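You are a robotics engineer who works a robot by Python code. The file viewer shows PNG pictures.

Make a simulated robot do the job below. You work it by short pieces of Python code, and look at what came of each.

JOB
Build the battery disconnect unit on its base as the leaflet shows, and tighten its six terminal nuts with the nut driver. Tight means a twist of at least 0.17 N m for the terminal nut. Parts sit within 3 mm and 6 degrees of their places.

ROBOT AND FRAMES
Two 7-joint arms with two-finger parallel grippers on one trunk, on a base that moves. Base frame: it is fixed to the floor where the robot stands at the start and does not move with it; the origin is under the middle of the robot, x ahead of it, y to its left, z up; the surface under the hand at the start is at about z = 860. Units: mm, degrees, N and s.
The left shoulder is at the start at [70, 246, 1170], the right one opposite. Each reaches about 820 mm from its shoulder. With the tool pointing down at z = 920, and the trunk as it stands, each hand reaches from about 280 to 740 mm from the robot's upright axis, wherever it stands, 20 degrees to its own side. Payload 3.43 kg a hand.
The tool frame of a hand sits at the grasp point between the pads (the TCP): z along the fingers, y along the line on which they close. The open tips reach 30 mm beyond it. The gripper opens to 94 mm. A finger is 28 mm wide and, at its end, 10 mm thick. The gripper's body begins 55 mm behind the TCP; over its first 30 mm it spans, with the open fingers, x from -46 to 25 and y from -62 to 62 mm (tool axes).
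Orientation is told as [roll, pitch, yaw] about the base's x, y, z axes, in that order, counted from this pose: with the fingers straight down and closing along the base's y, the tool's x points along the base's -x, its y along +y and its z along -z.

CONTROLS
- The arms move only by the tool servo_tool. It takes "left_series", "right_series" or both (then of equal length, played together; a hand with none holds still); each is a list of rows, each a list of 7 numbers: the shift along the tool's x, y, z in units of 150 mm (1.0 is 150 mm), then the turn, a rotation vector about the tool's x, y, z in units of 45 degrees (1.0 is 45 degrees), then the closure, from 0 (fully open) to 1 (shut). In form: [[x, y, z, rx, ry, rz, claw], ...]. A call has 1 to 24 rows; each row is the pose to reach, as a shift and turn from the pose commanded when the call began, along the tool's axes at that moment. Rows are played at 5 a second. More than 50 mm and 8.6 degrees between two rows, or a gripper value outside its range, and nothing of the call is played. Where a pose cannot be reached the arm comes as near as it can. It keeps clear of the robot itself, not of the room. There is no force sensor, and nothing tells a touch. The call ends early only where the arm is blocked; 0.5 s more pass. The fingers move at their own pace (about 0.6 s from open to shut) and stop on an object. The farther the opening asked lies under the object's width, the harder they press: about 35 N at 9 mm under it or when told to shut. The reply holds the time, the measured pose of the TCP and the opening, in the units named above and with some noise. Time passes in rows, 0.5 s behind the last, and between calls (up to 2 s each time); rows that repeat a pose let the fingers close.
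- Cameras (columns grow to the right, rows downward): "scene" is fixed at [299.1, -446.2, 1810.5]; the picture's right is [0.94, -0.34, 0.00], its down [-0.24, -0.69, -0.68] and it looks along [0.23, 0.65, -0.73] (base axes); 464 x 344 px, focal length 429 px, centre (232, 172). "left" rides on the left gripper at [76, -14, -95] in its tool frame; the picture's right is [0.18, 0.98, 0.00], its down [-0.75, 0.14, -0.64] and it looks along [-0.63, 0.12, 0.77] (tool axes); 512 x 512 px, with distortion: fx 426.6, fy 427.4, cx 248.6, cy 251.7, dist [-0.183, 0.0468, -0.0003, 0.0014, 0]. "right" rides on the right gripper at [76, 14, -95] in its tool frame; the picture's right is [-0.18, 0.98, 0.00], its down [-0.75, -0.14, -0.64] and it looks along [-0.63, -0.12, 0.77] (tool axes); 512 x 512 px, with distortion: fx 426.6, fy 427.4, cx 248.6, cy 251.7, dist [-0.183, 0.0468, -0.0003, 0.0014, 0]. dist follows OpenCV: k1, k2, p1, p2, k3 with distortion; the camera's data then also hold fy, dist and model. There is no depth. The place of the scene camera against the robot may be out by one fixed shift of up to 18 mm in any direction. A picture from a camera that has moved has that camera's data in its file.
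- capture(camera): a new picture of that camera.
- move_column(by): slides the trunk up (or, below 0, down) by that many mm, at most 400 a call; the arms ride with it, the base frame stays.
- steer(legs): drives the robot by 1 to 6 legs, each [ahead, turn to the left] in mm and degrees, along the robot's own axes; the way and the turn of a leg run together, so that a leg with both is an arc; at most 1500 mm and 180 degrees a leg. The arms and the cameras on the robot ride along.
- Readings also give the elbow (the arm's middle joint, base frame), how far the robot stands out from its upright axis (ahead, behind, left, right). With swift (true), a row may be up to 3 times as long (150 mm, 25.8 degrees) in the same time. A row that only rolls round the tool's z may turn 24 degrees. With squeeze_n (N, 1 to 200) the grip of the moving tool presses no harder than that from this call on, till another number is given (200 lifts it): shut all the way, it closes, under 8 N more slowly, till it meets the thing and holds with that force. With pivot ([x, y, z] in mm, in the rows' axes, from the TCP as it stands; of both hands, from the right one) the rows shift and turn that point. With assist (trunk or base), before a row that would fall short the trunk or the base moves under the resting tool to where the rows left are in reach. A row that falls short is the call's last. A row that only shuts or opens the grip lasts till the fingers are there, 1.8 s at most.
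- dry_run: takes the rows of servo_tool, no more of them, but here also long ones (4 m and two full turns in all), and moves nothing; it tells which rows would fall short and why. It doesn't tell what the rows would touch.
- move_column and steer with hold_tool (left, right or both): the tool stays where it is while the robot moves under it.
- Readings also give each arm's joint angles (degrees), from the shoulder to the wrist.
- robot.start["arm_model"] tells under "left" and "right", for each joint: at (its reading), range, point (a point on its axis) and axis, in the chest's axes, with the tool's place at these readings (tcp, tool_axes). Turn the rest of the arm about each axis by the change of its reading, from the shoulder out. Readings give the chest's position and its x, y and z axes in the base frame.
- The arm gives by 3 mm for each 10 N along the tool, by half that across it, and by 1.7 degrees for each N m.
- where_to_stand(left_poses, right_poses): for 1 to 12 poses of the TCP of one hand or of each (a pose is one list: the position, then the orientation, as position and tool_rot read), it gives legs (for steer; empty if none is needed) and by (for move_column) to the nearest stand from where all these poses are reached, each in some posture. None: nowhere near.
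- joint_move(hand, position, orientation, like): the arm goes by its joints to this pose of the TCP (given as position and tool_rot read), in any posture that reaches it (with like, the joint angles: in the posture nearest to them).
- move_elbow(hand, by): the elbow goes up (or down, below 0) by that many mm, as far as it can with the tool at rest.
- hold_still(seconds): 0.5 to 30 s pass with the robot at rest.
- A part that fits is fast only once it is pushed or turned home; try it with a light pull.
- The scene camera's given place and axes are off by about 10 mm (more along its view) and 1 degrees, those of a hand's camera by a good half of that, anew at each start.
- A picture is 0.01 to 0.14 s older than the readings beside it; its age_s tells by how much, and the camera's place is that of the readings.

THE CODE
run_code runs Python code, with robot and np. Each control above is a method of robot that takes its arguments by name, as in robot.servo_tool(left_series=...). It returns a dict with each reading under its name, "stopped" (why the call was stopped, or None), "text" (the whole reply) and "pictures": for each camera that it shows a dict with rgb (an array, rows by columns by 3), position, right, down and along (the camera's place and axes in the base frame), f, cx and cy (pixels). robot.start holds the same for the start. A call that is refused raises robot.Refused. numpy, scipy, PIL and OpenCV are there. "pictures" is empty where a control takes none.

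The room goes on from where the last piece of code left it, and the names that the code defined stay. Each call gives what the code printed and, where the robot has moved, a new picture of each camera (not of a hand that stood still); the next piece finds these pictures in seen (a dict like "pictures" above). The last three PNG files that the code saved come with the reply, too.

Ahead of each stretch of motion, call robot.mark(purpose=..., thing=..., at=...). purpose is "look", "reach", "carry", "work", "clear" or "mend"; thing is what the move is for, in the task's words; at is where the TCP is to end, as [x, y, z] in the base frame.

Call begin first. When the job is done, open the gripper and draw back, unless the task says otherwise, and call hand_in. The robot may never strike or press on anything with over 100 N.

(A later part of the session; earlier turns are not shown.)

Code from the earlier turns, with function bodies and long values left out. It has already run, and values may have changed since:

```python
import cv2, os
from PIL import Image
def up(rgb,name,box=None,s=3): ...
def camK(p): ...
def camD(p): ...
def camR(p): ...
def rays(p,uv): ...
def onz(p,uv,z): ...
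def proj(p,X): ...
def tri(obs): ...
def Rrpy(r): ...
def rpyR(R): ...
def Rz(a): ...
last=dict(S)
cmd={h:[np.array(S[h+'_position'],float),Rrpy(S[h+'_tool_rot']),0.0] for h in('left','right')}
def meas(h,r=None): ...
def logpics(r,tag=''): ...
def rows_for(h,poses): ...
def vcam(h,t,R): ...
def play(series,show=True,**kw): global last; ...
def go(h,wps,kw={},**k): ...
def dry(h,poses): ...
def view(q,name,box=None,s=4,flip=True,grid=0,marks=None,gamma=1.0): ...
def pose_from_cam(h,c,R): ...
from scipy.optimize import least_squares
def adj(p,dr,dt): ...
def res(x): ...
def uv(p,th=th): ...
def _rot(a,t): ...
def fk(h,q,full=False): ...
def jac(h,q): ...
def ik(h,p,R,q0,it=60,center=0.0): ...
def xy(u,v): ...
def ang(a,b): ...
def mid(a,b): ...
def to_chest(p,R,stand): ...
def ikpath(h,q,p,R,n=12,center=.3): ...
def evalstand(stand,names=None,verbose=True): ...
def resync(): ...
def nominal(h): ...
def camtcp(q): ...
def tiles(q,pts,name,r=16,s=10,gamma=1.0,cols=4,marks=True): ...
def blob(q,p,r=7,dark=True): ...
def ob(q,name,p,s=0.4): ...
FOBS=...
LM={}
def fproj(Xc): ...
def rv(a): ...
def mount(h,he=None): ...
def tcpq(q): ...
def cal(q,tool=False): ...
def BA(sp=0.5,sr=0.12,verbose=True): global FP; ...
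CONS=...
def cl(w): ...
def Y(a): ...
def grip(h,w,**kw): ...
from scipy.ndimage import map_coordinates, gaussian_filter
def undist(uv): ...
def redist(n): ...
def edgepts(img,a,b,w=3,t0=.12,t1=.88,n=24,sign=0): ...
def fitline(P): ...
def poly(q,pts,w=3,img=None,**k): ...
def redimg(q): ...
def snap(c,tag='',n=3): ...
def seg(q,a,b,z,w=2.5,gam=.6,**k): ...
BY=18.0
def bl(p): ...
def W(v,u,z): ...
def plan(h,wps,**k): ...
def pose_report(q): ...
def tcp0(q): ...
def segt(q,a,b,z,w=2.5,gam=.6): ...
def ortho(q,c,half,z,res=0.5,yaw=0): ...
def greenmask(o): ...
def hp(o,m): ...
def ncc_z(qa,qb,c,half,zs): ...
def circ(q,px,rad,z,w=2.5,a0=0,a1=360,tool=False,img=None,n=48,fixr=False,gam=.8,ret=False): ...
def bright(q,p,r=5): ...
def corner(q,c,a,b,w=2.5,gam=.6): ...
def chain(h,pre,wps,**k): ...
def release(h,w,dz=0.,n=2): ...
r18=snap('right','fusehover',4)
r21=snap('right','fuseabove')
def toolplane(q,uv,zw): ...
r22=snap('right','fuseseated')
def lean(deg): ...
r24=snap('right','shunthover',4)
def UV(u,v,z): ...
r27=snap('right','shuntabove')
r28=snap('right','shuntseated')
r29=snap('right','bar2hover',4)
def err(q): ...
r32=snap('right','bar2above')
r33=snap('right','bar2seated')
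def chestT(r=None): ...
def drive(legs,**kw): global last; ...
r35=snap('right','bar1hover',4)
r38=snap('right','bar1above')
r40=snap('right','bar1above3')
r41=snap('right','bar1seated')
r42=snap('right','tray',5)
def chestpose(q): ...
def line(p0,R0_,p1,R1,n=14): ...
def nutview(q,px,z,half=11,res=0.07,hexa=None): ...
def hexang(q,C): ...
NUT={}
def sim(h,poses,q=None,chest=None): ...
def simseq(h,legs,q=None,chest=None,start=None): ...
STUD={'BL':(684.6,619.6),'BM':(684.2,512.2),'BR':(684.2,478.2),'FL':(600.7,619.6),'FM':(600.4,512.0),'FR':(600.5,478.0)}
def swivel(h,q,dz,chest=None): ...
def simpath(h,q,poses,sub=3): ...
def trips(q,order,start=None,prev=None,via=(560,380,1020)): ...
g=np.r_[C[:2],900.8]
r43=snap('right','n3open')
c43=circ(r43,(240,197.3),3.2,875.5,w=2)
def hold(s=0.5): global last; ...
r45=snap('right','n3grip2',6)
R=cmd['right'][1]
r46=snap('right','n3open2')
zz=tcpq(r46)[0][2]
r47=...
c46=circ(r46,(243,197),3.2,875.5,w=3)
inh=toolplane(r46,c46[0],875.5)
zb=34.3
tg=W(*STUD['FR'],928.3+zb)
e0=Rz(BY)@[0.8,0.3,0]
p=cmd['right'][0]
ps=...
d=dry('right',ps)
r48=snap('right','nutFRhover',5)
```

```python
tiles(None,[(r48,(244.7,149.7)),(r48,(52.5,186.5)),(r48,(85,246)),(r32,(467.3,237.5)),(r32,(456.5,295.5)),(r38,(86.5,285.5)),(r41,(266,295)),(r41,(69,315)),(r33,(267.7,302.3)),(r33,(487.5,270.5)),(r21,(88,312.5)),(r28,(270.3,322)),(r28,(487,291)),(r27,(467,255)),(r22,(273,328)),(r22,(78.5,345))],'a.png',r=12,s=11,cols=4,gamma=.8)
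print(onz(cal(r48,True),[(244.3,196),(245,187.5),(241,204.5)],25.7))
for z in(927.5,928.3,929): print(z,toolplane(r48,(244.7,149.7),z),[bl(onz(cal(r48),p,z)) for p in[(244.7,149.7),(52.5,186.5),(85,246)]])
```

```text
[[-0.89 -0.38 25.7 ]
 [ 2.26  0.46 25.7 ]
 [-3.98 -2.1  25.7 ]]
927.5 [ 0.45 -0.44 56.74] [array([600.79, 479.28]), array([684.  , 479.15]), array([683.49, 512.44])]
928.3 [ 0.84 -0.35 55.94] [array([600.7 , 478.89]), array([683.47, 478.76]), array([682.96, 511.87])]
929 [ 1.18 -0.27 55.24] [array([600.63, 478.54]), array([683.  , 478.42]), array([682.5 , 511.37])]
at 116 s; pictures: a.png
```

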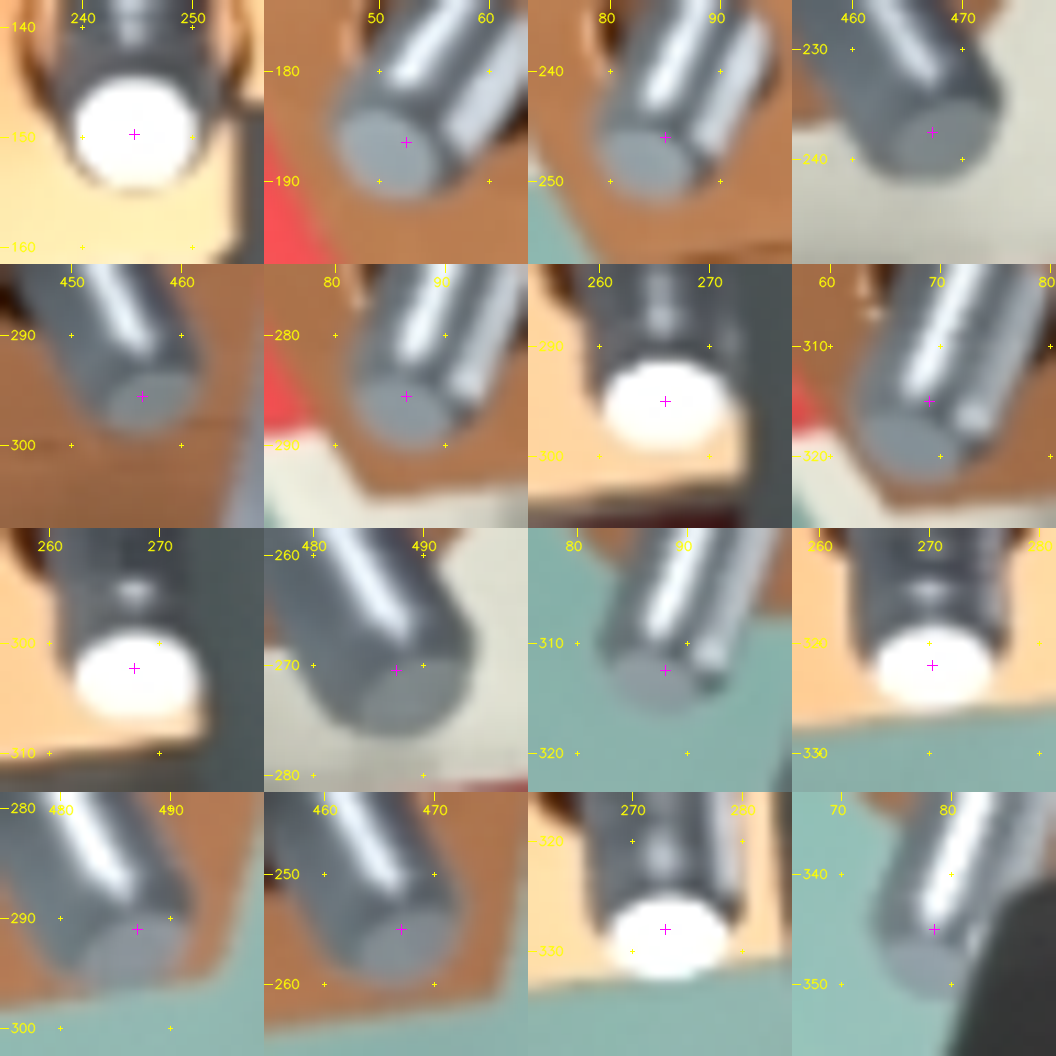

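```python
for q,n,p in[(r48,'studFR',(244.8,149.6)),(r48,'studBR',(50.7,187.4)),(r48,'studBM',(83.3,248)),(r32,'studFR',(468,238.4)),(r32,'studFM',(457,296.2)),(r38,'studBR',(86.5,286.7)),(r41,'studFR',(266,295.5)),(r41,'studBR',(67.3,319)),(r33,'studBR',(268,302.8)),(r33,'studFR',(489,273)),(r21,'studBL',(86.8,313.4)),(r28,'studBL',(270.4,322.3)),(r28,'studFL',(486.8,293)),(r27,'studFL',(466.2,256.4)),(r22,'studFL',(273.4,328.6)),(r22,'studBL',(77,348.3)),(r22,'studFM',(205.3,36)),(r21,'studFM',(204.8,23.05)),(r32,'pinFR',(503,15.5)),(r40,'pinFR',(215.3,52)),(r41,'pinFR',(210.5,67)),(r33,'pinBR',(213.3,77.3)),(r28,'studBM',(203,22.5))]: ob(q,n,p,.5)
ob(r18,'n3',(56.8,229.2));ob(r42,'n3',(321.42,208.64));ob(r43,'n3',c43[0]);ob(r18,'tpin',(54.2,183.7));ob(r42,'tpin',(336.5,163.7));ob(r43,'tpin',(211.3,108),.6)
for q,n,p in[(r24,'shB',(198.77,13.62)),(r24,'shA',(241.9,202.25)),(r24,'b2B',(476.45,120.61)),(r29,'b2A',(227.97,19.37)),(r29,'b2B',(259.93,177.61)),(r35,'b1A',(229.44,11.75)),(r35,'b1B',(261.42,172.79))]: ob(q,n,p,.5)
FOBS+=[('right',56.5,1,1,(328.6,136),.7),('right',56.5,1,-1,(150,165.7),.7),('right',42.1,1,1,(305.5,138.7),.7),('right',42.1,1,-1,(171.3,161.7),.7),('right',19.7,1,1,(269.8,144),.6),('right',19.7,1,-1,(205,155.4),.6)]
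CONS.append(lambda L:[(L['studFL'][2]-L['stud'+k][2])/.2 for k in('BL','FM','FR','BM','BR')])
import time;t0=time.time();o=BA(sp=0.4);print(time.time()-t0)
for k in LM:
    if k[:2] in('ba','F_','st','pi','po'): print(k,bl(LM[k]),LM[k][2].round(2))
print(toolplane(r48,(244.8,149.6),LM['studFR'][2]),onz(cal(r48,True),(244.3,196),tcpq(r47)[0][2]-LM['n3'][2]),onz(cal(r48,True),(243,162.3),34.2))
```

```text
cost 34.5 dof 139 HE L [-1.85 -0.6  -2.32  0.39  0.59 -0.31] [0.41 0.34 0.52 0.11 0.12 0.09] 
HE R [-2.8   1.54  2.04  0.32  0.04  0.12] [0.36 0.23 0.52 0.08 0.1  0.06] FP [-0.25  0.64  0.  ]
2 start dv [-0.04 -0.04 -0.18  0.02  0.09  0.  ] res max 0.9
6 park0 dv [-0.04 -0.06  0.02 -0.03  0.01 -0.02] res max 0.2
7 standA dv [-0.14  0.02 -0.03 -0.01  0.04  0.11] res max 1.0
8 standA dv [-0.04 -0.03  0.04 -0.03  0.02  0.02] res max 1.1
9 c1hover dv [-0.02  0.04  0.04  0.03 -0.07 -0.06] res max 0.6
10 c1open dv [ 0.24 -0.2   0.19 -0.01  0.01  0.  ] res max 0.2
12 c1overbase dv [ 0.15  0.31  0.04  0.05 -0.06 -0.03] res max 1.5
13 c1above dv [-0.05 -0.21 -0.06 -0.02 -0.01  0.04] res max 0.2
14 c1pressed dv [-0.01 -0.04 -0.   -0.    0.    0.  ] res max 0.0
19 baseview dv [ 0.42  0.03 -0.02  0.04 -0.   -0.03] res max 4.3
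20 c2hover dv [ 0.29  0.15  0.09  0.04 -0.04 -0.  ] res max 0.4
21 c2open dv [-0.29 -0.15 -0.19 -0.03  0.   -0.  ] res max 0.4
25 fusehover dv [ 0.03  0.08 -0.06  0.04 -0.   -0.01] res max 0.3
28 fuseabove dv [ 0.3   0.32  0.11  0.01 -0.02  0.01] res max 0.2
29 fuseseated dv [ 0.05  0.26  0.15  0.03 -0.02  0.02] res max 0.7
32 shunthover dv [-0.03 -0.16 -0.03 -0.03  0.    0.02] res max 0.2
37 shuntabove dv [-0.28 -0.12  0.12 -0.    0.03  0.03] res max 0.4
38 shuntseated dv [-0.67  0.21 -0.16 -0.02  0.   -0.01] res max 0.4
39 bar2hover dv [-0.15 -0.08 -0.15 -0.01  0.04  0.01] res max 0.7
42 bar2above dv [-0.25 -0.08  0.01 -0.01  0.01  0.02] res max 0.3
43 bar2seated dv [-0.17 -0.04 -0.04 -0.    0.01 -0.  ] res max 0.3
45 bar1hover dv [ 0.02  0.24  0.05  0.04 -0.01  0.01] res max 0.2
48 bar1above dv [-0.01  0.08  0.08  0.01 -0.01  0.01] res max 0.2
50 bar1above3 dv [ 0.03  0.05  0.01  0.   -0.    0.  ] res max 0.0
51 bar1seated dv [ 0.34  0.01  0.02  0.   -0.04 -0.08] res max 0.6
52 tray dv [ 0.07  0.16  0.12  0.04 -0.03  0.  ] res max 0.6
53 n3open dv [ 0.02 -0.32  0.03 -0.01  0.01  0.02] res max 0.5
58 nutFRhover dv [ 0.16 -0.44 -0.25 -0.06  0.02 -0.09] res max 0.9
finger [0.99 0.69 1.76 0.31 0.14 1.43 1.05 0.63 0.2  0.05 0.39 0.44 0.86 0.86 0.44 0.25 0.87 0.25]
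b2A [722.1  416.38 865.93] [0.38 0.33 0.77]
b2B [808.1  420.66 865.82] [0.44 0.36 0.75]
shA [931.85 484.27 869.2 ] [0.58 0.72 1.18]
shB [955.25 378.59 869.16] [0.64 0.51 1.41]
b1A [434.13 366.14 865.86] [0.33 0.35 0.76]
b1B [503.56 416.94 865.84] [0.41 0.36 0.81]
fuseB [552.55 202.17 873.23] [0.72 0.42 1.17]
fuseA [445.63 187.82 873.25] [0.42 0.47 1.19]
leafC [752.09 486.05 864.8 ] [1.16 0.98 1.79]
baseBR [573.75 571.28 866.07] [0.4  0.42 0.9 ]
c1red0 [620.55 267.59 905.81] [0.48 0.32 0.98]
c1red1 [598.53 298.24 905.81] [0.4  0.34 0.98]
c1red2 [618.   312.17 905.81] [0.45 0.38 0.98]
c1red3 [640.02 281.61 905.82] [0.56 0.31 0.98]
baseFL [284.34 790.   866.  ] [0.79 0.96 0.9 ]
baseBL [481.25 855.08 866.08] [0.59 1.07 0.9 ]
postFRtop [450.   558.68 918.33] [0.29 0.4  1.14]
pinBR [530.63 586.21 926.78] [0.49 1.23 3.9 ]
pinFR [450.13 558.76 931.01] [0.21 0.3  0.74]
studBL [459.68 801.54 927.77] [0.29 0.62 0.68]
studFL [379.52 775.53 927.73] [0.34 0.51 0.66]
F_nb [453.37 633.18 866.07] [0.34 0.37 0.9 ]
F_ff [386.75 678.06 866.07] [0.53 0.46 0.9 ]
c2red0 [804.32  82.48 905.82] [0.36 0.69 0.98]
c2red1 [771.81  63.3  905.81] [0.45 0.59 0.98]
c2red2 [759.44  84.15 905.83] [0.51 0.7  0.98]
c2red3 [791.97 103.29 905.83] [0.4  0.8  0.98]
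studFR [423.34 640.76 927.74] [0.24 0.38 0.67]
studBR [503.13 666.7  927.7 ] [0.25 0.46 0.67]
studBM [492.72 698.55 927.77] [0.3  0.41 0.68]
studFM [412.76 673.15 927.75] [0.25 0.36 0.67]
n3 [559.88  75.11 875.77] [0.67 0.41 1.09]
tpin [531.08  81.13 871.06] [0.52 0.39 1.06]
3.482666492462158
baseBR [722.21 366.02] 866.07
baseFL [514.55 663.47] 866.0
baseBL [721.93 664.51] 866.08
postFRtop [600.62 392.28] 918.33
pinFR [600.77 392.31] 931.01
studFL [600.59 620.3 ] 927.73
F_nb [626.84 462.09] 866.07
F_ff [577.35 525.36] 866.07
pinBR [685.8  393.54] 926.78
studBL [684.87 620.26] 927.77
studFR [600.63 478.58] 927.74
studBR [684.53 478.59] 927.7
studBM [684.47 512.1 ] 927.77
studFM [600.57 512.65] 927.75
[ 0.66 -0.33 56.24] [-0.87 -0.38 25.6 ] [ 6.9   0.55 34.2 ]
at 116 s; pictures: none, as the robot has not moved
```

```python
ZT=927.75;ZTAB=920.0
STUD={k:tuple(bl(LM['stud'+k])) for k in STUD}
def tabfix(q,s,du=-11.0,hw=9.8,w=5,ends=(-19,-11),show=False):
    """v of the tab's middle and u of the line on the camera's side of the stud, as this picture sees them"""
    v,u=STUD[s];p=cal(q);o=[]
    for a,b in[((v-8,u+du),(v+8,u+du)),((v-hw,u+ends[0]),(v-hw,u+ends[1])),((v+hw,u+ends[0]),(v+hw,u+ends[1]))]:
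        A,B=proj(p,[W(*a,ZTAB),W(*b,ZTAB)]);img=q['rgb'].astype(float)
        if len(o)==0 and s not in('FM','BM'):
            d=(B-A)/np.linalg.norm(B-A);nr=np.array([-d[1],d[0]]);os_=np.arange(-w,w+.01,.1)
            prof=np.mean([map_coordinates(img[...,0],(A+(B-A)*t+os_[:,None]*nr).T[::-1],order=3) for t in np.linspace(0,1,21)],0)
            d2=np.gradient(np.gradient(gaussian_filter(prof,6)));k=d2[8:-8].argmax()+8;X=bl(onz(p,(A+B)/2+os_[k]*nr,ZTAB))
        else: X=np.median([bl(x) for x in onz(p,edgepts(img,A,B,w=w,t0=0,t1=1,n=15),ZTAB)],0)
        o.append(X)
    return np.array([(o[1][0]+o[2][0])/2,o[0][1]]),o[2][0]-o[1][0]
f0=tabfix(r48,'FR');print(f0)
st0=bl(onz(cal(r48),(244.8,149.6),ZT));nut_t=np.array([-0.75,-0.1,34.3])
def nutw(q): t,R=tcpq(q);X=t+R@nut_t;return bl(X),X[2]
print(st0,nutw(r48))
go('right',[(W(600.0,476.9,ZT+34.3+2.0),Y(108),None,6)],ease=False)
r49=snap('right','nutFRlow',4);pose_report(r49)
f1=tabfix(r49,'FR');print(f1,'stud',st0+f1[0]-f0[0],'nut',nutw(r49))
view(r49,'a.png',(190,100,300,230),s=8,grid=10,flip=False,gamma=.7)
```

```text
(array([600.86, 467.03]), np.float64(19.33028250431903))
[600.66 478.55] (array([600.5 , 479.93]), np.float64(949.6918156090827))
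t=117.3 right pos [426.  640.2 964.4] rot [0.1, -0.2, 107.8] w 9.1 err [2.74 1.23 0.35] [ 0.16  0.16 -0.2 ] J [99.5, 30.8, 77.2, 106.8, -55.3, -95.8, 29.7]
cmd [600.  476.9] 964.05 read [602.98 477.23] 964.4 cam [602.75 477.46] 964.41 fk [600.58 477.92] 963.23 rpy [  0.11   0.04 107.61]
(array([601.36, 466.92]), np.float64(18.710647460242285)) stud [601.16 478.43] nut (array([602.14, 478.35]), np.float64(929.7162008544532))
at 117 s; pictures: scene, right, a.png
```

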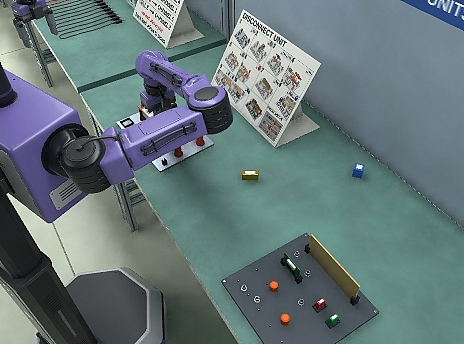

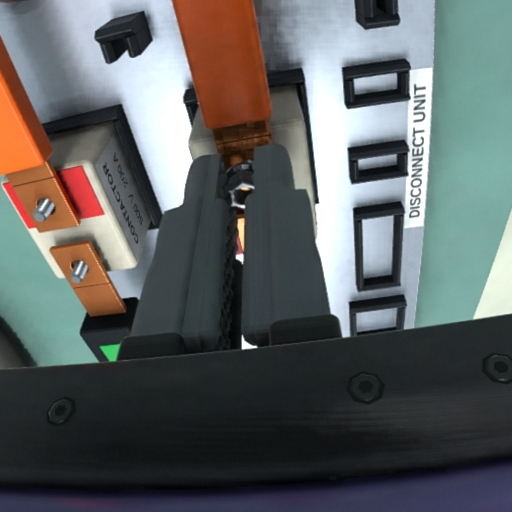

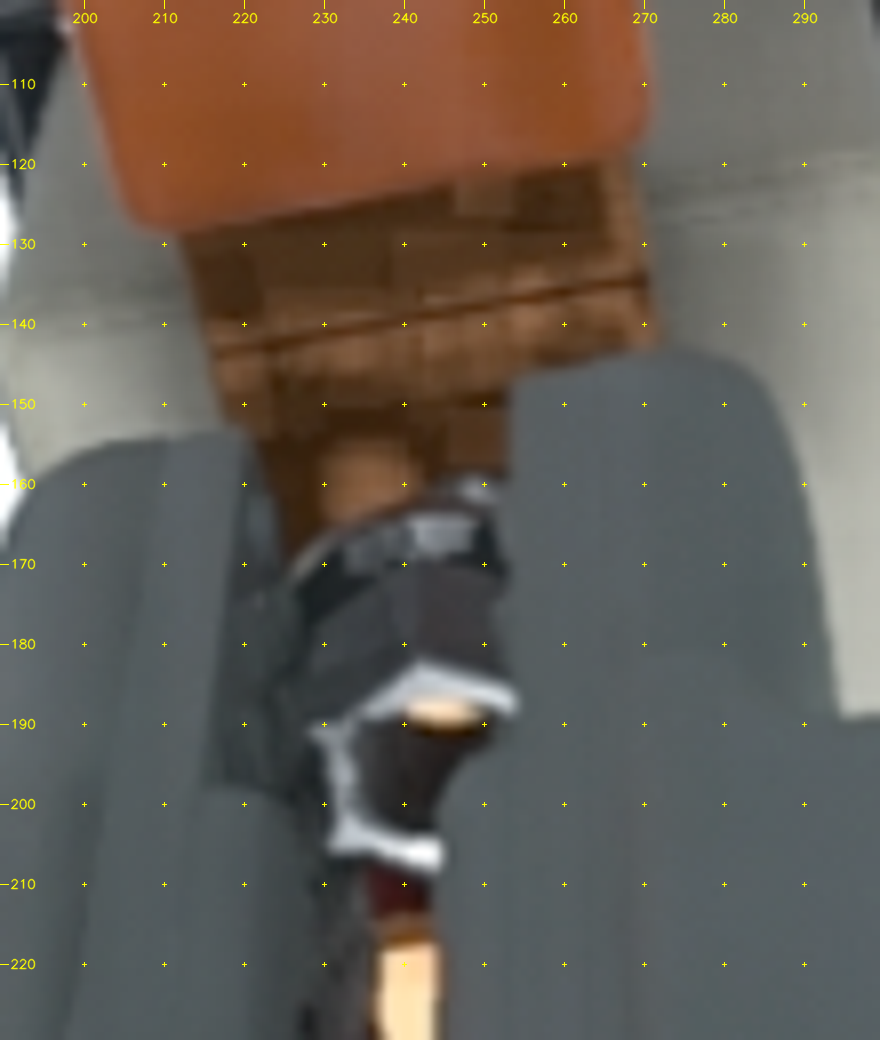

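```python
def chroma(q):
    a=q['rgb'].astype(float)+4;return 300*(a[...,0]-a[...,2])/a.sum(2)
def tabfix(q,s,du=-11.5,hw=9.8,w=5,ends=(-17,-11)):
    v,u=STUD[s];p=cal(q);o=[];img=q['rgb'].astype(float);ch=chroma(q)
    for a,b in[((v-7,u+du),(v+7,u+du)),((v-hw,u+ends[0]),(v-hw,u+ends[1])),((v+hw,u+ends[0]),(v+hw,u+ends[1]))]:
        if len(o) and s in('FM','BM'): a=(a[0],u-10.5);b=(b[0],u-7)
        A,B=proj(p,[W(*a,ZTAB),W(*b,ZTAB)]);d=(B-A)/np.linalg.norm(B-A);nr=np.array([-d[1],d[0]]);os_=np.arange(-w-2,w+2.01,.1)
        pr=lambda im:np.mean([map_coordinates(im,(A+(B-A)*t+os_[:,None]*nr).T[::-1],order=1) for t in np.linspace(0,1,21)],0)
        if len(o)==0 and s not in('FM','BM'): sig=np.gradient(np.gradient(gaussian_filter(pr(np.log(img[...,0]+5)),7)))
        else: sig=np.abs(np.gradient(gaussian_filter(pr(ch),7)))
        k=sig[20:-20].argmax()+20;o.append(bl(onz(p,(A+B)/2+os_[k]*nr,ZTAB)))
    return np.array([(o[1][0]+o[2][0])/2,o[0][1]]),round(o[2][0]-o[1][0],2)
f0,f1=tabfix(r48,'FR'),tabfix(r49,'FR');print(f0,f1,'stud',st0+f1[0]-f0[0],'nut',nutw(r49))
def track(qa,qb,X,r=9,s=6):
    """pixel of 3D point X in qb, by matching the patch around it in qa"""
    pa,pb=proj(cal(qa),X),proj(cal(qb),X);k=np.linalg.norm(X-cal(qb)['position'])/np.linalg.norm(X-cal(qa)['position']);U=4
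    def patch(q,c,r,k):
        g=np.arange(-r*U,r*U+1)/U*k;A,B=np.meshgrid(g+c[0],g+c[1]);return cv2.remap(q['rgb'].astype(np.float32),A.astype(np.float32),B.astype(np.float32),cv2.INTER_CUBIC)
    m=cv2.matchTemplate(patch(qb,pb,r+s,1),patch(qa,pa,r,k),cv2.TM_CCOEFF_NORMED);_,sc_,_,loc=cv2.minMaxLoc(m)
    return pb+np.array(loc)/U-s,sc_
for X in[LM['studBR'],LM['studBM'],onz(cal(r48),(404,70),866),onz(cal(r48),(404,185),866)]:
    p_,sc_=track(r48,r49,X);print(bl(onz(cal(r49),p_,X[2]))-bl(X),round(sc_,2))
```

```text
(array([600.78, 467.02]), np.float64(20.06)) (array([600.83, 466.91]), np.float64(19.4)) stud [600.71 478.44] nut (array([602.14, 478.35]), np.float64(929.7162008544532))
[-0.27 -0.07] 0.96
[-0.44 -0.38] 0.93
[ 0.36 -0.05] 0.98
[ 0.29 -0.22] 0.97
at 117 s; pictures: none, as the robot has not moved
```

```python
play({'right':[(W(598.7,476.9,z),Y(108),1.0) for z in(963.8,963.2,962,960.5,959,957.5)]})
r50=snap('right','nutFRon',4);pose_report(r50)
f1=tabfix(r50,'FR');print(f1,'stud',st0+f1[0]-f0[0],'nut',nutw(r50))
view(r50,'a.png',(190,100,300,230),s=8,grid=10,flip=False,gamma=.7)
```

```text
t=118.7 right pos [422.6 639.1 959.7] rot [-0.1, -0.3, 107.9] w 9.1 err [0.57 0.53 2.2 ] [ 0.32 -0.   -0.1 ] J [99.3, 30.8, 76.8, 107.3, -56.2, -95.1, 29.9]
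cmd [598.7 476.9] 957.5 read [599.41 477.23] 959.7 cam [600.26 477.5 ] 960.1 fk [598.13 477.86] 959.39 rpy [ -0.08  -0.14 107.67]
(array([600.18, 466.31]), np.float64(19.45)) stud [600.06 477.85] nut (array([599.42, 478.41]), np.float64(925.4353616961216))
at 119 s; pictures: scene, right, a.png
```

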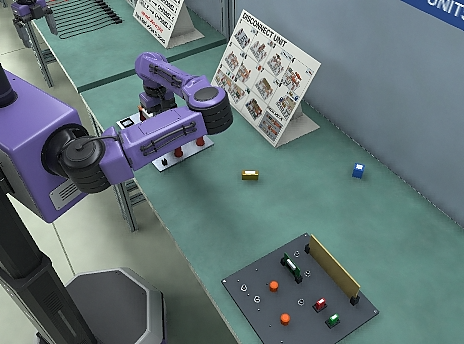

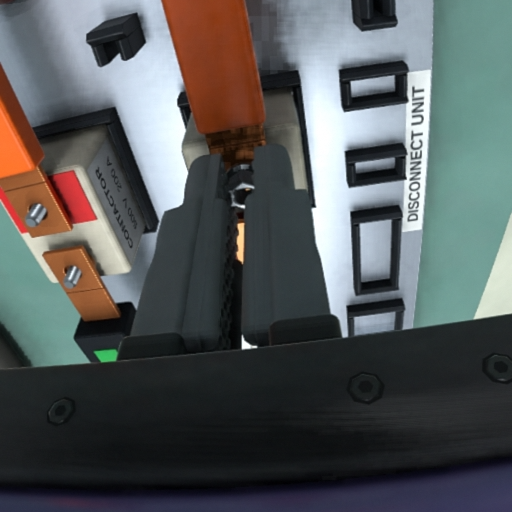

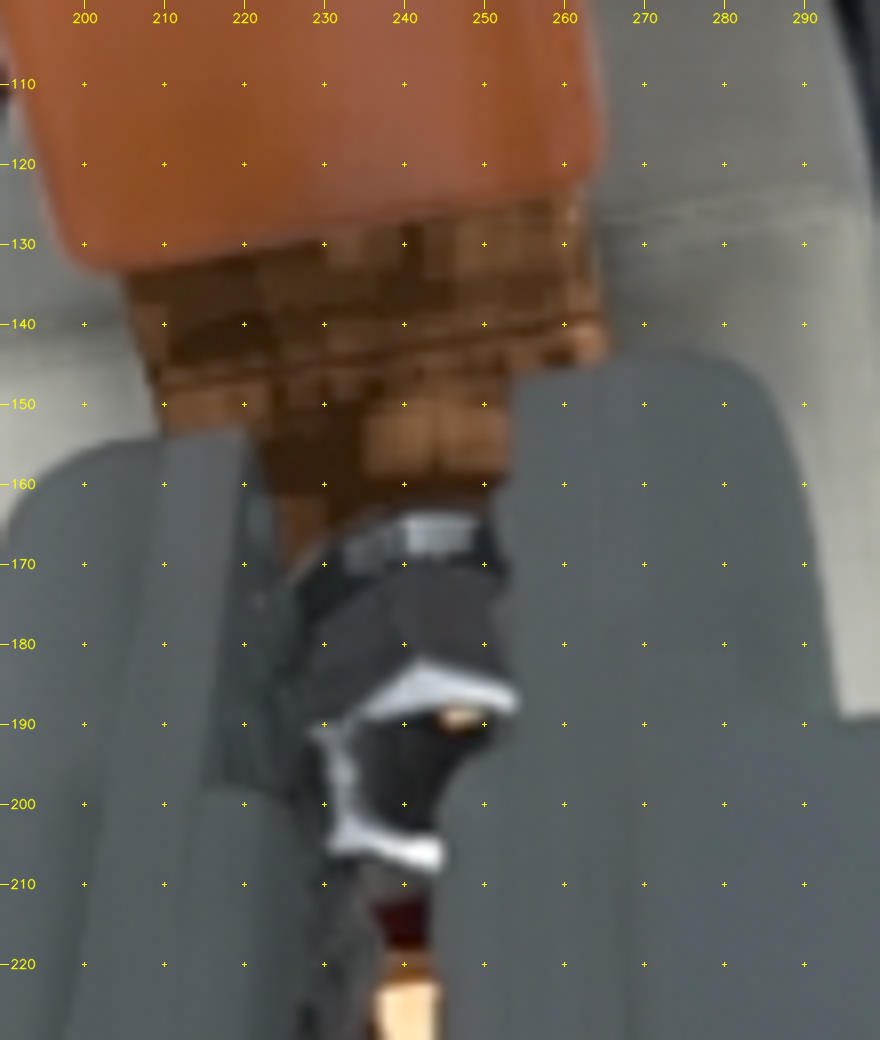

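```python
def twist(h,piv,ang,dz=0.,step=8.3,claw=None):
    p,R,c=cmd[h];P=p+R@piv;n=int(np.ceil(abs(ang)/step));o=[]
    for k in range(1,n+1):
        Rk=Rz(ang*k/n)@R;o.append((P+[0,0,dz*k/n]-Rk@piv,Rk,c if claw is None else claw))
    return o
robot.mark(purpose='work',thing='terminal nut',at=W(600,478,959).tolist())
cmd_=twist('right',nut_t,-99,dz=-1.0);print(sim('right',cmd_)[1])
play({'right':cmd_});r51=snap('right','nutFRtwist',4);pose_report(r51);print('nut',nutw(r51))
view(r51,'a.png',(170,100,320,230),s=8,grid=10,flip=False,gamma=.7)
```

```text
J [114.  26.  61. 107. -51. -80. 120.] elbow [ 484.  332. 1267.] min z 1211 margin 37 (J4) perr 0
t=121.6 right pos [424.4 639.4 957.2] rot [0.1, -0.2, 8.8] w 9.1 err [3.27 0.11 0.7 ] [ 0.13 -0.18 -0.2 ] J [113.8, 25.6, 61.3, 107.0, -50.8, -80.0, 120.6]
cmd [598.07 477.87] 956.5 read [601.21 476.96] 957.2 cam [599.94 477.06] 958.21 fk [600.66 477.94] 957.43 rpy [ 0.14 -0.03  8.63]
nut (array([601.41, 477.15]), np.float64(923.3163964111587))
at 122 s; pictures: scene, right, a.png
```

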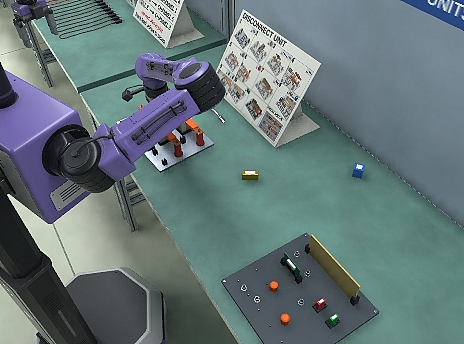

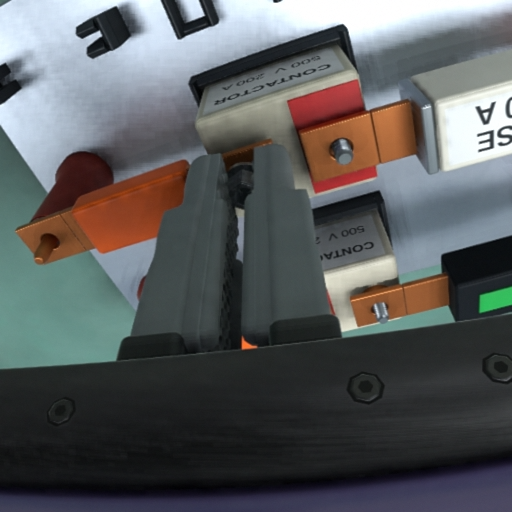

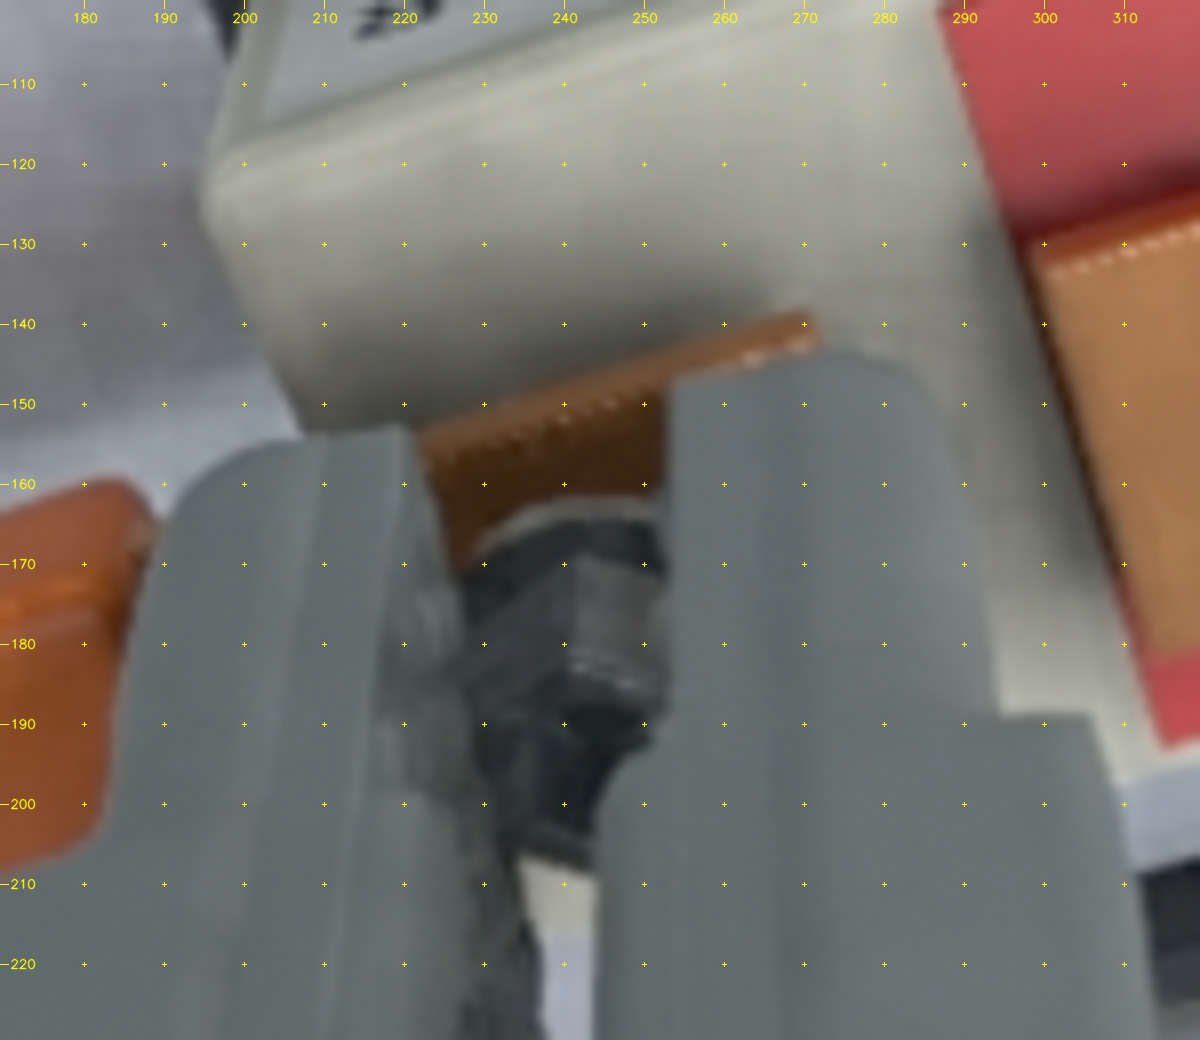

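```python
p,R,c_=cmd['right'];p=p+Rz(BY)@[1.0,0,0]
play({'right':[(p+[0,0,-2],R,1.),(p+[0,0,-4],R,1.)]});r52=snap('right','nutFRpress',4);pose_report(r52);print('nut',nutw(r52))
def dzrel(qa,qb,Xs):
    """true motion of the hand between two pictures, from tracked points (translation only)"""
    pb=[track(qa,qb,X) for X in Xs];cb=cal(qb)
    def f(d):
        c=dict(cb);c['position']=cb['position']+d;return np.concatenate([proj(c,X)-p[0] for X,p in zip(Xs,pb)])
    d=least_squares(f,np.zeros(3)).x;return tcpq(qb)[0]+d-tcpq(qa)[0],np.round([p[1] for p in pb],2),np.abs(f(d)).max().round(2)
Xs=[onz(cal(r51),p,z) for p,z in[((345,157),ZT),((380,320),ZT),((39,262),930),((495,107),931),((372,112),920),((75,207),923)]]
print(dzrel(r51,r52,Xs))
```

```text
t=122.2 right pos [424.6 639.4 957.1] rot [0.3, 0.0, 8.7] w 9.1 err [ 2.51 -0.2   4.6 ] [ 0.3   0.05 -0.3 ] J [113.7, 25.6, 61.2, 106.7, -50.8, -79.8, 120.4]
cmd [599.07 477.87] 952.5 read [601.4 476.9] 957.1 cam [600.2  477.05] 958.09 fk [600.58 478.22] 957.14 rpy [0.26 0.04 8.48]
nut (array([601.49, 477.31]), np.float64(923.1444184878925))
(array([ 0.13, -0.04, -0.08]), array([0.99, 0.99, 1.  , 1.  , 0.99, 1.  ]), np.float64(0.22))
at 122 s; pictures: scene
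```

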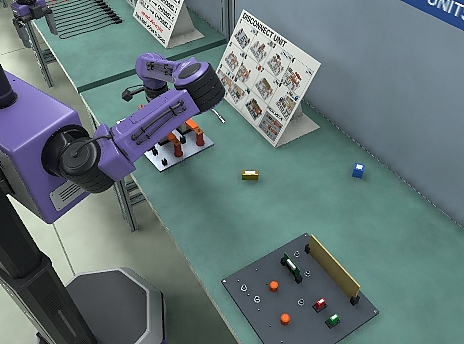

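```python
play({'right':[(p+[0,0,1],R,1.),(p+[0,0,4.8],R,1.)]});r53=snap('right','nutFRpull',4);pose_report(r53);print('nut',nutw(r53))
for X in Xs+[onz(cal(r51),p_,z) for p_,z in[((290,102),913),((343,27),866),((262,143),920)]]:
    p_,sc_=track(r52,r53,X);print(proj(cal(r52),X).round(),(p_-proj(cal(r52),X)).round(2),(p_-proj(cal(r53),X)).round(2),round(sc_,2))
Image.fromarray(np.hstack([view(q,None,(170,20,400,230),s=3,grid=20,flip=False,gamma=.7) for q in(r52,r53)])).save('a.png')
```

```text
t=123.2 right pos [423.9 641.  959.6] rot [0.1, 0.2, 9.0] w 9.1 err [ 1.81  1.4  -1.7 ] [ 0.07  0.21 -0.  ] J [114.2, 25.6, 61.2, 106.9, -50.0, -79.9, 120.2]
cmd [599.07 477.87] 961.3 read [601.23 478.63] 959.6 cam [600.73 479.38] 960.13 fk [599.48 477.14] 958.18 rpy [0.11 0.26 8.69]
nut (array([601.07, 478.25]), np.float64(924.9983974289235))
[344. 157.] [ 0.05 -0.86] [ 3.5 -0.5] 0.96
[380. 320.] [-2.78 -2.45] [ 0.5 -1.5] 0.98
[ 39. 263.] [ 0.84 -3.86] [ 0.75 -1.25] 0.99
[494. 106.] [-2.57 -0.3 ] [ 2.75 -1.  ] 1.0
[371. 112.] [-1.36  0.14] [ 2.25 -0.25] 0.96
[ 74. 208.] [ 0.06 -1.96] [0. 0.] 0.99
[289. 102.] [-0.38 -0.21] [ 2.  -0.5] 1.0
[342.  27.] [-2.05  0.48] [ 0.   -1.25] 1.0
[261. 143.] [-0.43  0.83] [1.75 1.25] 0.91
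at 123 s; pictures: scene, a.png
```

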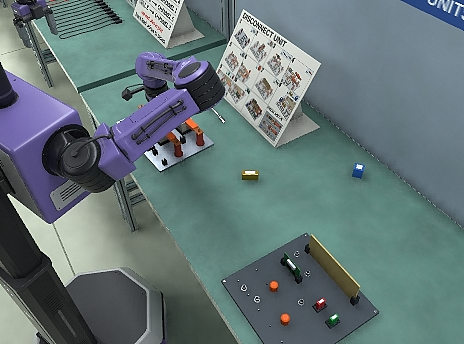

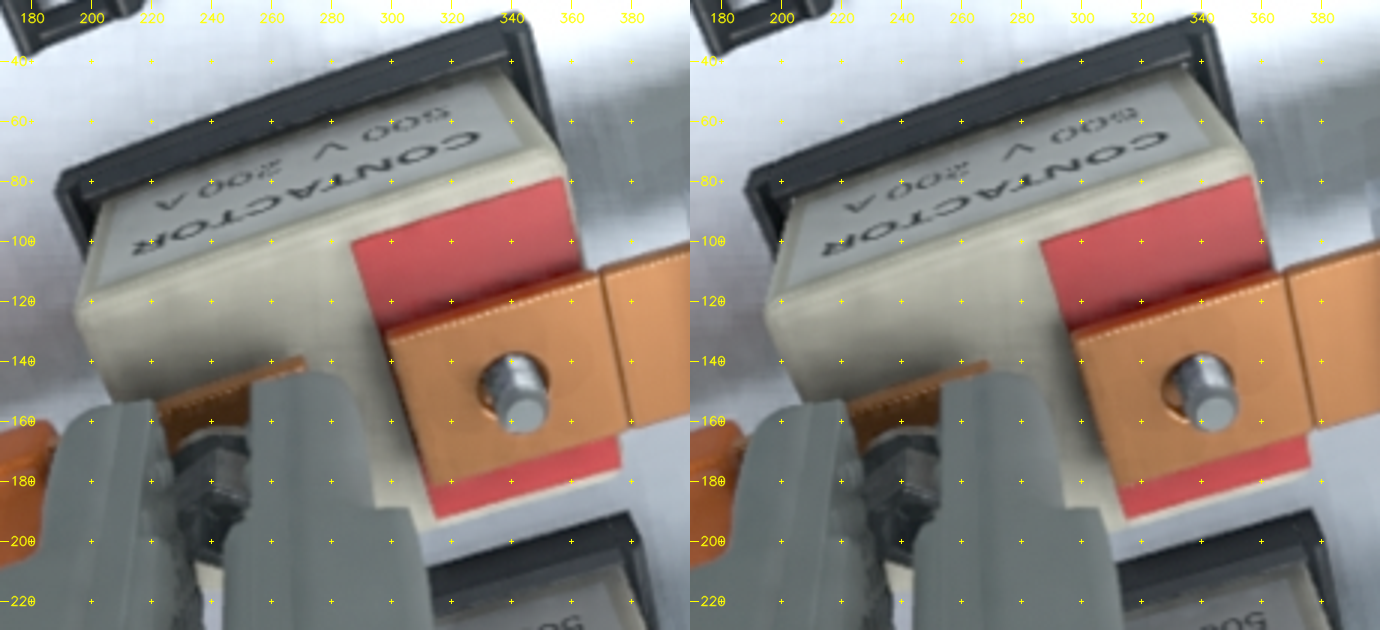

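```python
ZN=875.7
ims=[]
for nm,q,p in[('n1',r47,(17,55)),('n1',r42,(281.5,84.6)),('n2',r42,(205.8,118)),('n6',r42,(149.15,254.5)),('n5',r43,(78.5,353.5)),('n5',r47,(96,357)),('n4',r47,(381,327))]:
    c_,C,r_,e_=circ(q,p,3.2,ZN,w=2);h_=hexang(q,C);print(nm,c_,C,uv(C),round(r_,2),round(e_,2),h_);ims.append(nutview(q,c_,ZN,hexa=h_,res=.11));NUT[nm]=(C,h_)
Image.fromarray(np.hstack(ims)).save('a.png')
def trips2(q,order,prev,start,via=(560,380,1020),tw=-99):
    legs=[]
    for n,py,s,sy_ in order:
        t=W(*STUD[s],960);N=NUT[n][0]
        legs.append((n,[(prev[0]+[0,0,50],Y(prev[1])),(via,Y((py+prev[1])/2)),(N+[0,0,120],Y(py)),(N+[0,0,25],Y(py))]))
        legs.append((s,[(N+[0,0,120],Y(py)),(via,Y((py+sy_)/2)),(t+[0,0,50],Y(sy_)),(t,Y(sy_))]));legs.append(('tw',[(t,Y(sy_+tw))]));prev=(t,sy_+tw)
    return simseq('right',legs,q,start=start)
trips2(None,[('n6',-21,'FM',108),('n4',42,'BR',108),('n5',-18,'BM',108),('n2',42,'FL',108),('n1',42,'BL',108)],(cmd['right'][0],9),None);
```

```text
n1 [15.33 53.05] [484.28  45.18 875.7 ] [-60.17 482.65] 3.37 0.05 39.0
n1 [281.5   84.64] [484.39  45.49 875.7 ] [-59.89 482.82] 3.3 0.08 42.0
n2 [205.83 118.02] [503.37   6.45 875.7 ] [-102.1   492.95] 3.25 0.08 43.0
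n6 [149.16 254.52] [599.03 -35.17 875.7 ] [-163.34  577.4 ] 3.06 0.05 40.0
n5 [ 76.93 354.53] [599.42 -35.42 875.7 ] [-163.67  577.73] 3.1 0.09 37.0
n5 [ 96.02 358.74] [599.69 -35.79 875.7 ] [-164.09  577.92] 3.01 0.13 37.0
n4 [378.9  327.86] [647.25  88.72 875.7 ] [-52.74 651.17] 3.9 0.18 55.0
   n6 22 J [ 170.  140.   64.   86.  -83. -158.   69.] elbow [313.  89. 965.] min z 965 margin 0 (J1) perr 0
   FM 23 J [115.  18.  60. 100. -46. -78.  20.] elbow [ 470.  368. 1277.] min z 980 margin 2 (J6) perr 0
   tw 15 J [132.   5.  42. 100. -28. -59. 101.] elbow [ 411.  400. 1345.] min z 1280 margin 28 (J2) perr 0
   n4 20 J [ 168.  134.   45.   95.  -62. -164.   38.] elbow [326.  80. 981.] min z 981 margin 0 (J6) perr 22
   BR 19 J [117.  19.  52.  89. -40. -76.   3.] elbow [ 472.  358. 1280.] min z 989 margin 0 (J6) perr 14
   tw 15 J [130.   5.  32.  89. -19. -61.  84.] elbow [ 420.  399. 1335.] min z 1282 margin 28 (J2) perr 0
   n5 22 J [164.  51. -64.  86.   5. -49.  -3.] elbow [ 398.  104. 1321.] min z 1321 margin 0 (J1) perr 33
   BM 23 J [132.  -8.  24.  83.  -0. -59. -25.] elbow [ 377.  446. 1339.] min z 1333 margin 0 (J1) perr 0
   tw 15 J [137. -23.  10.  83.  28. -59.  57.] elbow [ 319.  484. 1341.] min z 1340 margin 0 (J2) perr 0
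   n2 22 J [167.  38. -73. 112.  14. -33. -81.] elbow [ 376.  139. 1372.] min z 1351 margin 0 (J1) perr 0
   FL 24 J [132. -23.  32.  76.   5. -63. -12.] elbow [ 319.  496. 1326.] min z 1326 margin 0 (J2) perr 0
   tw 15 J [132. -23.  32.  76.   5. -63.  87.] elbow [ 319.  496. 1326.] min z 1326 margin 0 (J2) perr 0
   n1 23 J [166.  33. -71. 121.  14. -27. -81.] elbow [ 371.  157. 1387.] min z 1335 margin 0 (J1) perr 2
   BL 23 J [120. -23.  24.  55.  10. -75. -17.] elbow [ 348.  510. 1275.] min z 1275 margin 0 (J2) perr 0
   tw 15 J [120. -23.  24.  55.  10. -75.  82.] elbow [ 348.  510. 1274.] min z 1274 margin 0 (J2) perr 0
at 123 s; pictures: a.png
```

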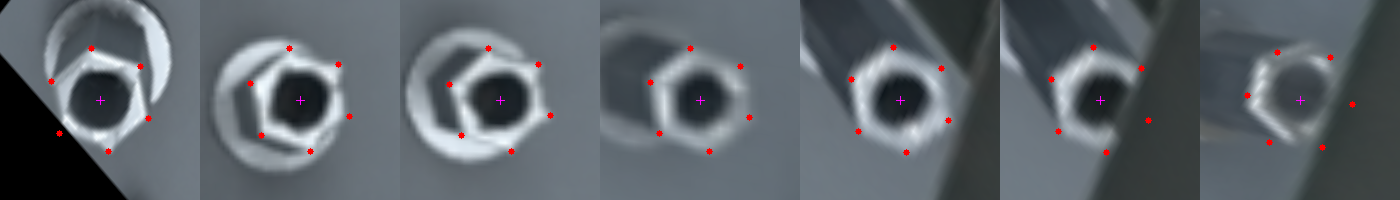

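```python
NUT['n5']=(np.array([647.8,28.6,ZN]),40);NUT['n4']=(np.array([646.9,88.9,ZN]),40);NUT['n6']=(np.array([599.2,-35.3,ZN]),39);NUT['n1']=(np.array([484.35,45.35,ZN]),41)
def retpath(p,y0,N,py,f=0.9,via=(560,380,1015),hz=120):
    return [(p+[0,0,45],Y(y0+(py-y0)*0.1*f),None,30),(np.array(via),Y(y0+(py-y0)*f),None,45),(N+[0,0,hz],Y(py),None,45)]
def trips2(q,order,prev,start,via=(560,380,1015),tw=-83):
    legs=[]
    for n,py,s,sy_,f in order:
        t=W(*STUD[s],960);N=NUT[n][0]
        legs.append((n,retpath(prev[0],prev[1],N,py,f,via)+[(N+[0,0,25],Y(py))]))
        legs.append((s,[(N+[0,0,120],Y(py)),(via,Y((py+sy_)/2)),(t+[0,0,50],Y(sy_)),(t,Y(sy_))]));legs.append(('tw',[(t,Y(sy_+tw))]));prev=(t,sy_+tw)
    return simseq('right',legs,q,start=start)
trips2(None,[('n6',100,'FM',108,1),('n2',101,'BR',108,1),('n1',101,'BM',108,1),('n4',41,'FL',108,1),('n5',161,'BL',108,.8)],(cmd['right'][0],9),None);print()
trips2(None,[('n5',161,'FM',108,1),('n6',100,'BR',108,1),('n4',41,'BM',108,1),('n2',101,'FL',108,1),('n1',101,'BL',108,1)],(cmd['right'][0],9),None);
```

```text
n6 25 J [ 138.  129.   64.   86.  -75. -126.  -60.] elbow [ 271.   18. 1040.] min z 1040 margin 18 (J2) perr 0
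   FM 23 J [104.  22.  72. 100. -53. -90.  28.] elbow [ 490.  355. 1226.] min z 1049 margin 19 (J2) perr 0
   tw 13 J [117.  17.  58. 100. -45. -76. 101.] elbow [ 466.  370. 1284.] min z 1229 margin 40 (J2) perr 0
   n2 23 J [ 128.  147.   71.  112.  -70. -131.  -52.] elbow [ 175.   25. 1022.] min z 1011 margin 0 (J2) perr 0
   BR 21 J [ 96.  28.  80.  89. -54. -99.  17.] elbow [ 501.  333. 1190.] min z 1035 margin 2 (J2) perr 0
   tw 13 J [107.  25.  66.  89. -48. -88.  94.] elbow [ 492.  342. 1235.] min z 1192 margin 48 (J2) perr 0
   n1 22 J [ 115.  147.   70.  121.  -70. -119.  -50.] elbow [ 152.   10. 1063.] min z 1045 margin 0 (J2) perr 0
   BM 21 J [  89.   22.   88.   83.  -57. -106.   21.] elbow [ 494.  363. 1165.] min z 1074 margin 1 (J2) perr 0
   tw 13 J [100.  20.  74.  83. -51. -95.  98.] elbow [ 489.  368. 1208.] min z 1167 margin 43 (J2) perr 0
   n4 19 J [ 117.  110.   60.   93.  -67. -104.   11.] elbow [ 323.    6. 1120.] min z 1120 margin 23 (J4) perr 0
   FL 23 J [ 96.   2.  79.  76. -51. -98.  28.] elbow [ 447.  450. 1196.] min z 1122 margin 22 (J4) perr 0
   tw 13 J [108.  -2.  65.  76. -41. -84. 103.] elbow [ 428.  457. 1246.] min z 1198 margin 21 (J2) perr 0
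   n5 26 J [ 120.  113.   61.   85.  -67. -106. -118.] elbow [ 314.    4. 1112.] min z 1112 margin 22 (J2) perr 0
   BL 24 J [ 96.  -3.  77.  55. -47. -99.  12.] elbow [ 431.  469. 1190.] min z 1114 margin 20 (J2) perr 0
   tw 13 J [103.  -6.  63.  55. -36. -90.  89.] elbow [ 419.  476. 1220.] min z 1191 margin 17 (J2) perr 0

   n5 32 J [ 113.  112.   64.   85.  -66. -102. -120.] elbow [ 315.    3. 1124.] min z 1124 margin 22 (J4) perr 0
   FM 21 J [ 98.  24.  78. 100. -55. -97.  31.] elbow [ 495.  352. 1202.] min z 1126 margin 22 (J4) perr 0
   tw 13 J [111.  20.  65. 100. -49. -83. 106.] elbow [ 480.  362. 1256.] min z 1204 margin 43 (J2) perr 0
   n6 24 J [ 135.  128.   64.   86.  -74. -124.  -61.] elbow [ 270.   14. 1048.] min z 1048 margin 19 (J2) perr 0
   BR 22 J [100.  27.  74.  89. -52. -94.  15.] elbow [ 498.  336. 1210.] min z 1056 margin 20 (J2) perr 0
   tw 13 J [112.  22.  59.  89. -45. -82.  90.] elbow [ 484.  349. 1257.] min z 1212 margin 45 (J2) perr 0
   n4 19 J [ 148.  121.   45.   93.  -72. -124.   17.] elbow [ 319.   29. 1047.] min z 1047 margin 22 (J1) perr 0
   BM 20 J [108.  17.  63.  83. -45. -86.   9.] elbow [ 479.  376. 1243.] min z 1056 margin 23 (J4) perr 0
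   tw 13 J [119.  10.  47.  83. -32. -73.  82.] elbow [ 450.  397. 1291.] min z 1245 margin 33 (J2) perr 0
   n2 23 J [ 143.  146.   69.  108.  -55. -164.  -31.] elbow [215.  51. 981.] min z 981 margin 0 (J6) perr 11
   FL 24 J [ 99.   2.  77.  76. -50. -95.  27.] elbow [ 445.  451. 1205.] min z 1015 margin 1 (J2) perr 0
   tw 13 J [110.  -3.  62.  76. -38. -82. 101.] elbow [ 423.  460. 1255.] min z 1207 margin 20 (J2) perr 0
   n1 23 J [ 115.  147.   70.  121.  -70. -119.  -50.] elbow [ 152.    9. 1064.] min z 1024 margin 0 (J2) perr 0
   BL 23 J [  89.   -2.   88.   55.  -56. -107.   16.] elbow [ 434.  467. 1162.] min z 1076 margin 1 (J2) perr 0
   tw 13 J [ 96.  -3.  76.  55. -47. -98.  95.] elbow [ 430.  470. 1191.] min z 1163 margin 20 (J2) perr 0
at 123 s; pictures: none, as the robot has not moved
```

```python
ETRAY=np.array([0.3,1.5,0])
def to_nut(n,yaw,pre,hover=None):
    N=NUT[n][0];p,R,_=pre[-1];y0=rpyR(R)[2];g=np.r_[N[:2],902.7]-ETRAY
    wps=[(w[0],w[1],cl(20),w[3]) for w in retpath(p,y0,g-[0,0,27],yaw,1.0)]
    wps+=[(g+[0,0,40],Y(yaw),cl(20),30)]+([(g+[0,0,9],Y(yaw),cl(20),18),(g,Y(yaw),cl(20),6)] if hover is None else [(g+[0,0,hover],Y(yaw),cl(20),8)])
    ps=chain('right',pre,wps,blend=1.1);d=dry('right',ps);print(len(ps),d,sim('right',ps)[1]);assert 'every row' in d
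    robot.mark(purpose='reach',thing='terminal nut',at=g.tolist())
    play({'right':ps});return see_nut(n)
def see_nut(n):
    q=snap('right',n+'open',4);pose_report(q)
    c_,C,r_,e_=circ(q,proj(cal(q),NUT[n][0]),3.25,ZN,w=3);inh=toolplane(q,c_,ZN);print('nut',C,'r',round(r_,2),round(e_,2),'in tool',inh,'tcp z',tcpq(q)[0][2].round(2),'hex',hexang(q,C))
    view(q,'a.png',(180,120,310,250),s=7,grid=10,flip=False,gamma=.7,marks=[c_]);return q,inh
robot.mark(purpose='clear',thing='terminal nut',at=(p+[0,0,45]).tolist())
play({'right':[(p+[0,0,0],R,1.)]},show=False)
r54,inh=to_nut('n6',100,release('right',19,1.5))
```

```text
Traceback (most recent call last):
  File "code86", line 14, in <module>
    robot.mark(purpose='clear',thing='terminal nut',at=(p+[0,0,45]).tolist())
                                                        ~^~~~~~~~~
TypeError: can only concatenate tuple (not "list") to tuple
at 123 s; pictures: none, as the robot has not moved
```

```python
p,R,_=cmd['right'];p=np.r_[p[:2],956.0]
robot.mark(purpose='clear',thing='terminal nut',at=(p+[0,0,45]).tolist())
pre=[(p,R,1.),(p,R,1.),(p+[0,0,.5],R,cl(19)),(p+[0,0,1.5],R,cl(19))]
r54,inh=to_nut('n6',100,pre)
```

```text
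32 every row is in reach J [ 138.  129.   64.   86.  -74. -127.  -60.] elbow [ 272.   18. 1040.] min z 1040 margin 18 (J2) perr 0
t=130.9 right pos [599.2 -36.4 901.4] rot [0.3, -0.3, 100.0] w 19.0 err [ 0.3  0.4 -1.3] [0.24 0.35 0.  ] J [135.9, 127.8, 64.1, 85.4, -73.7, -124.7, -60.8]
cmd [ 558.22 -220.07] 902.7 read [ 558.62 -219.78] 901.4 cam [ 558.15 -219.19] 901.47 fk [ 558.82 -220.15] 901.04 rpy [ 0.22 -0.25 99.78]
nut [599.28 -34.25 875.7 ] r 3.41 0.12 in tool [-1.93 -0.68 25.61] tcp z 901.3 hex 40.0
at 131 s; pictures: scene, right, a.png
```

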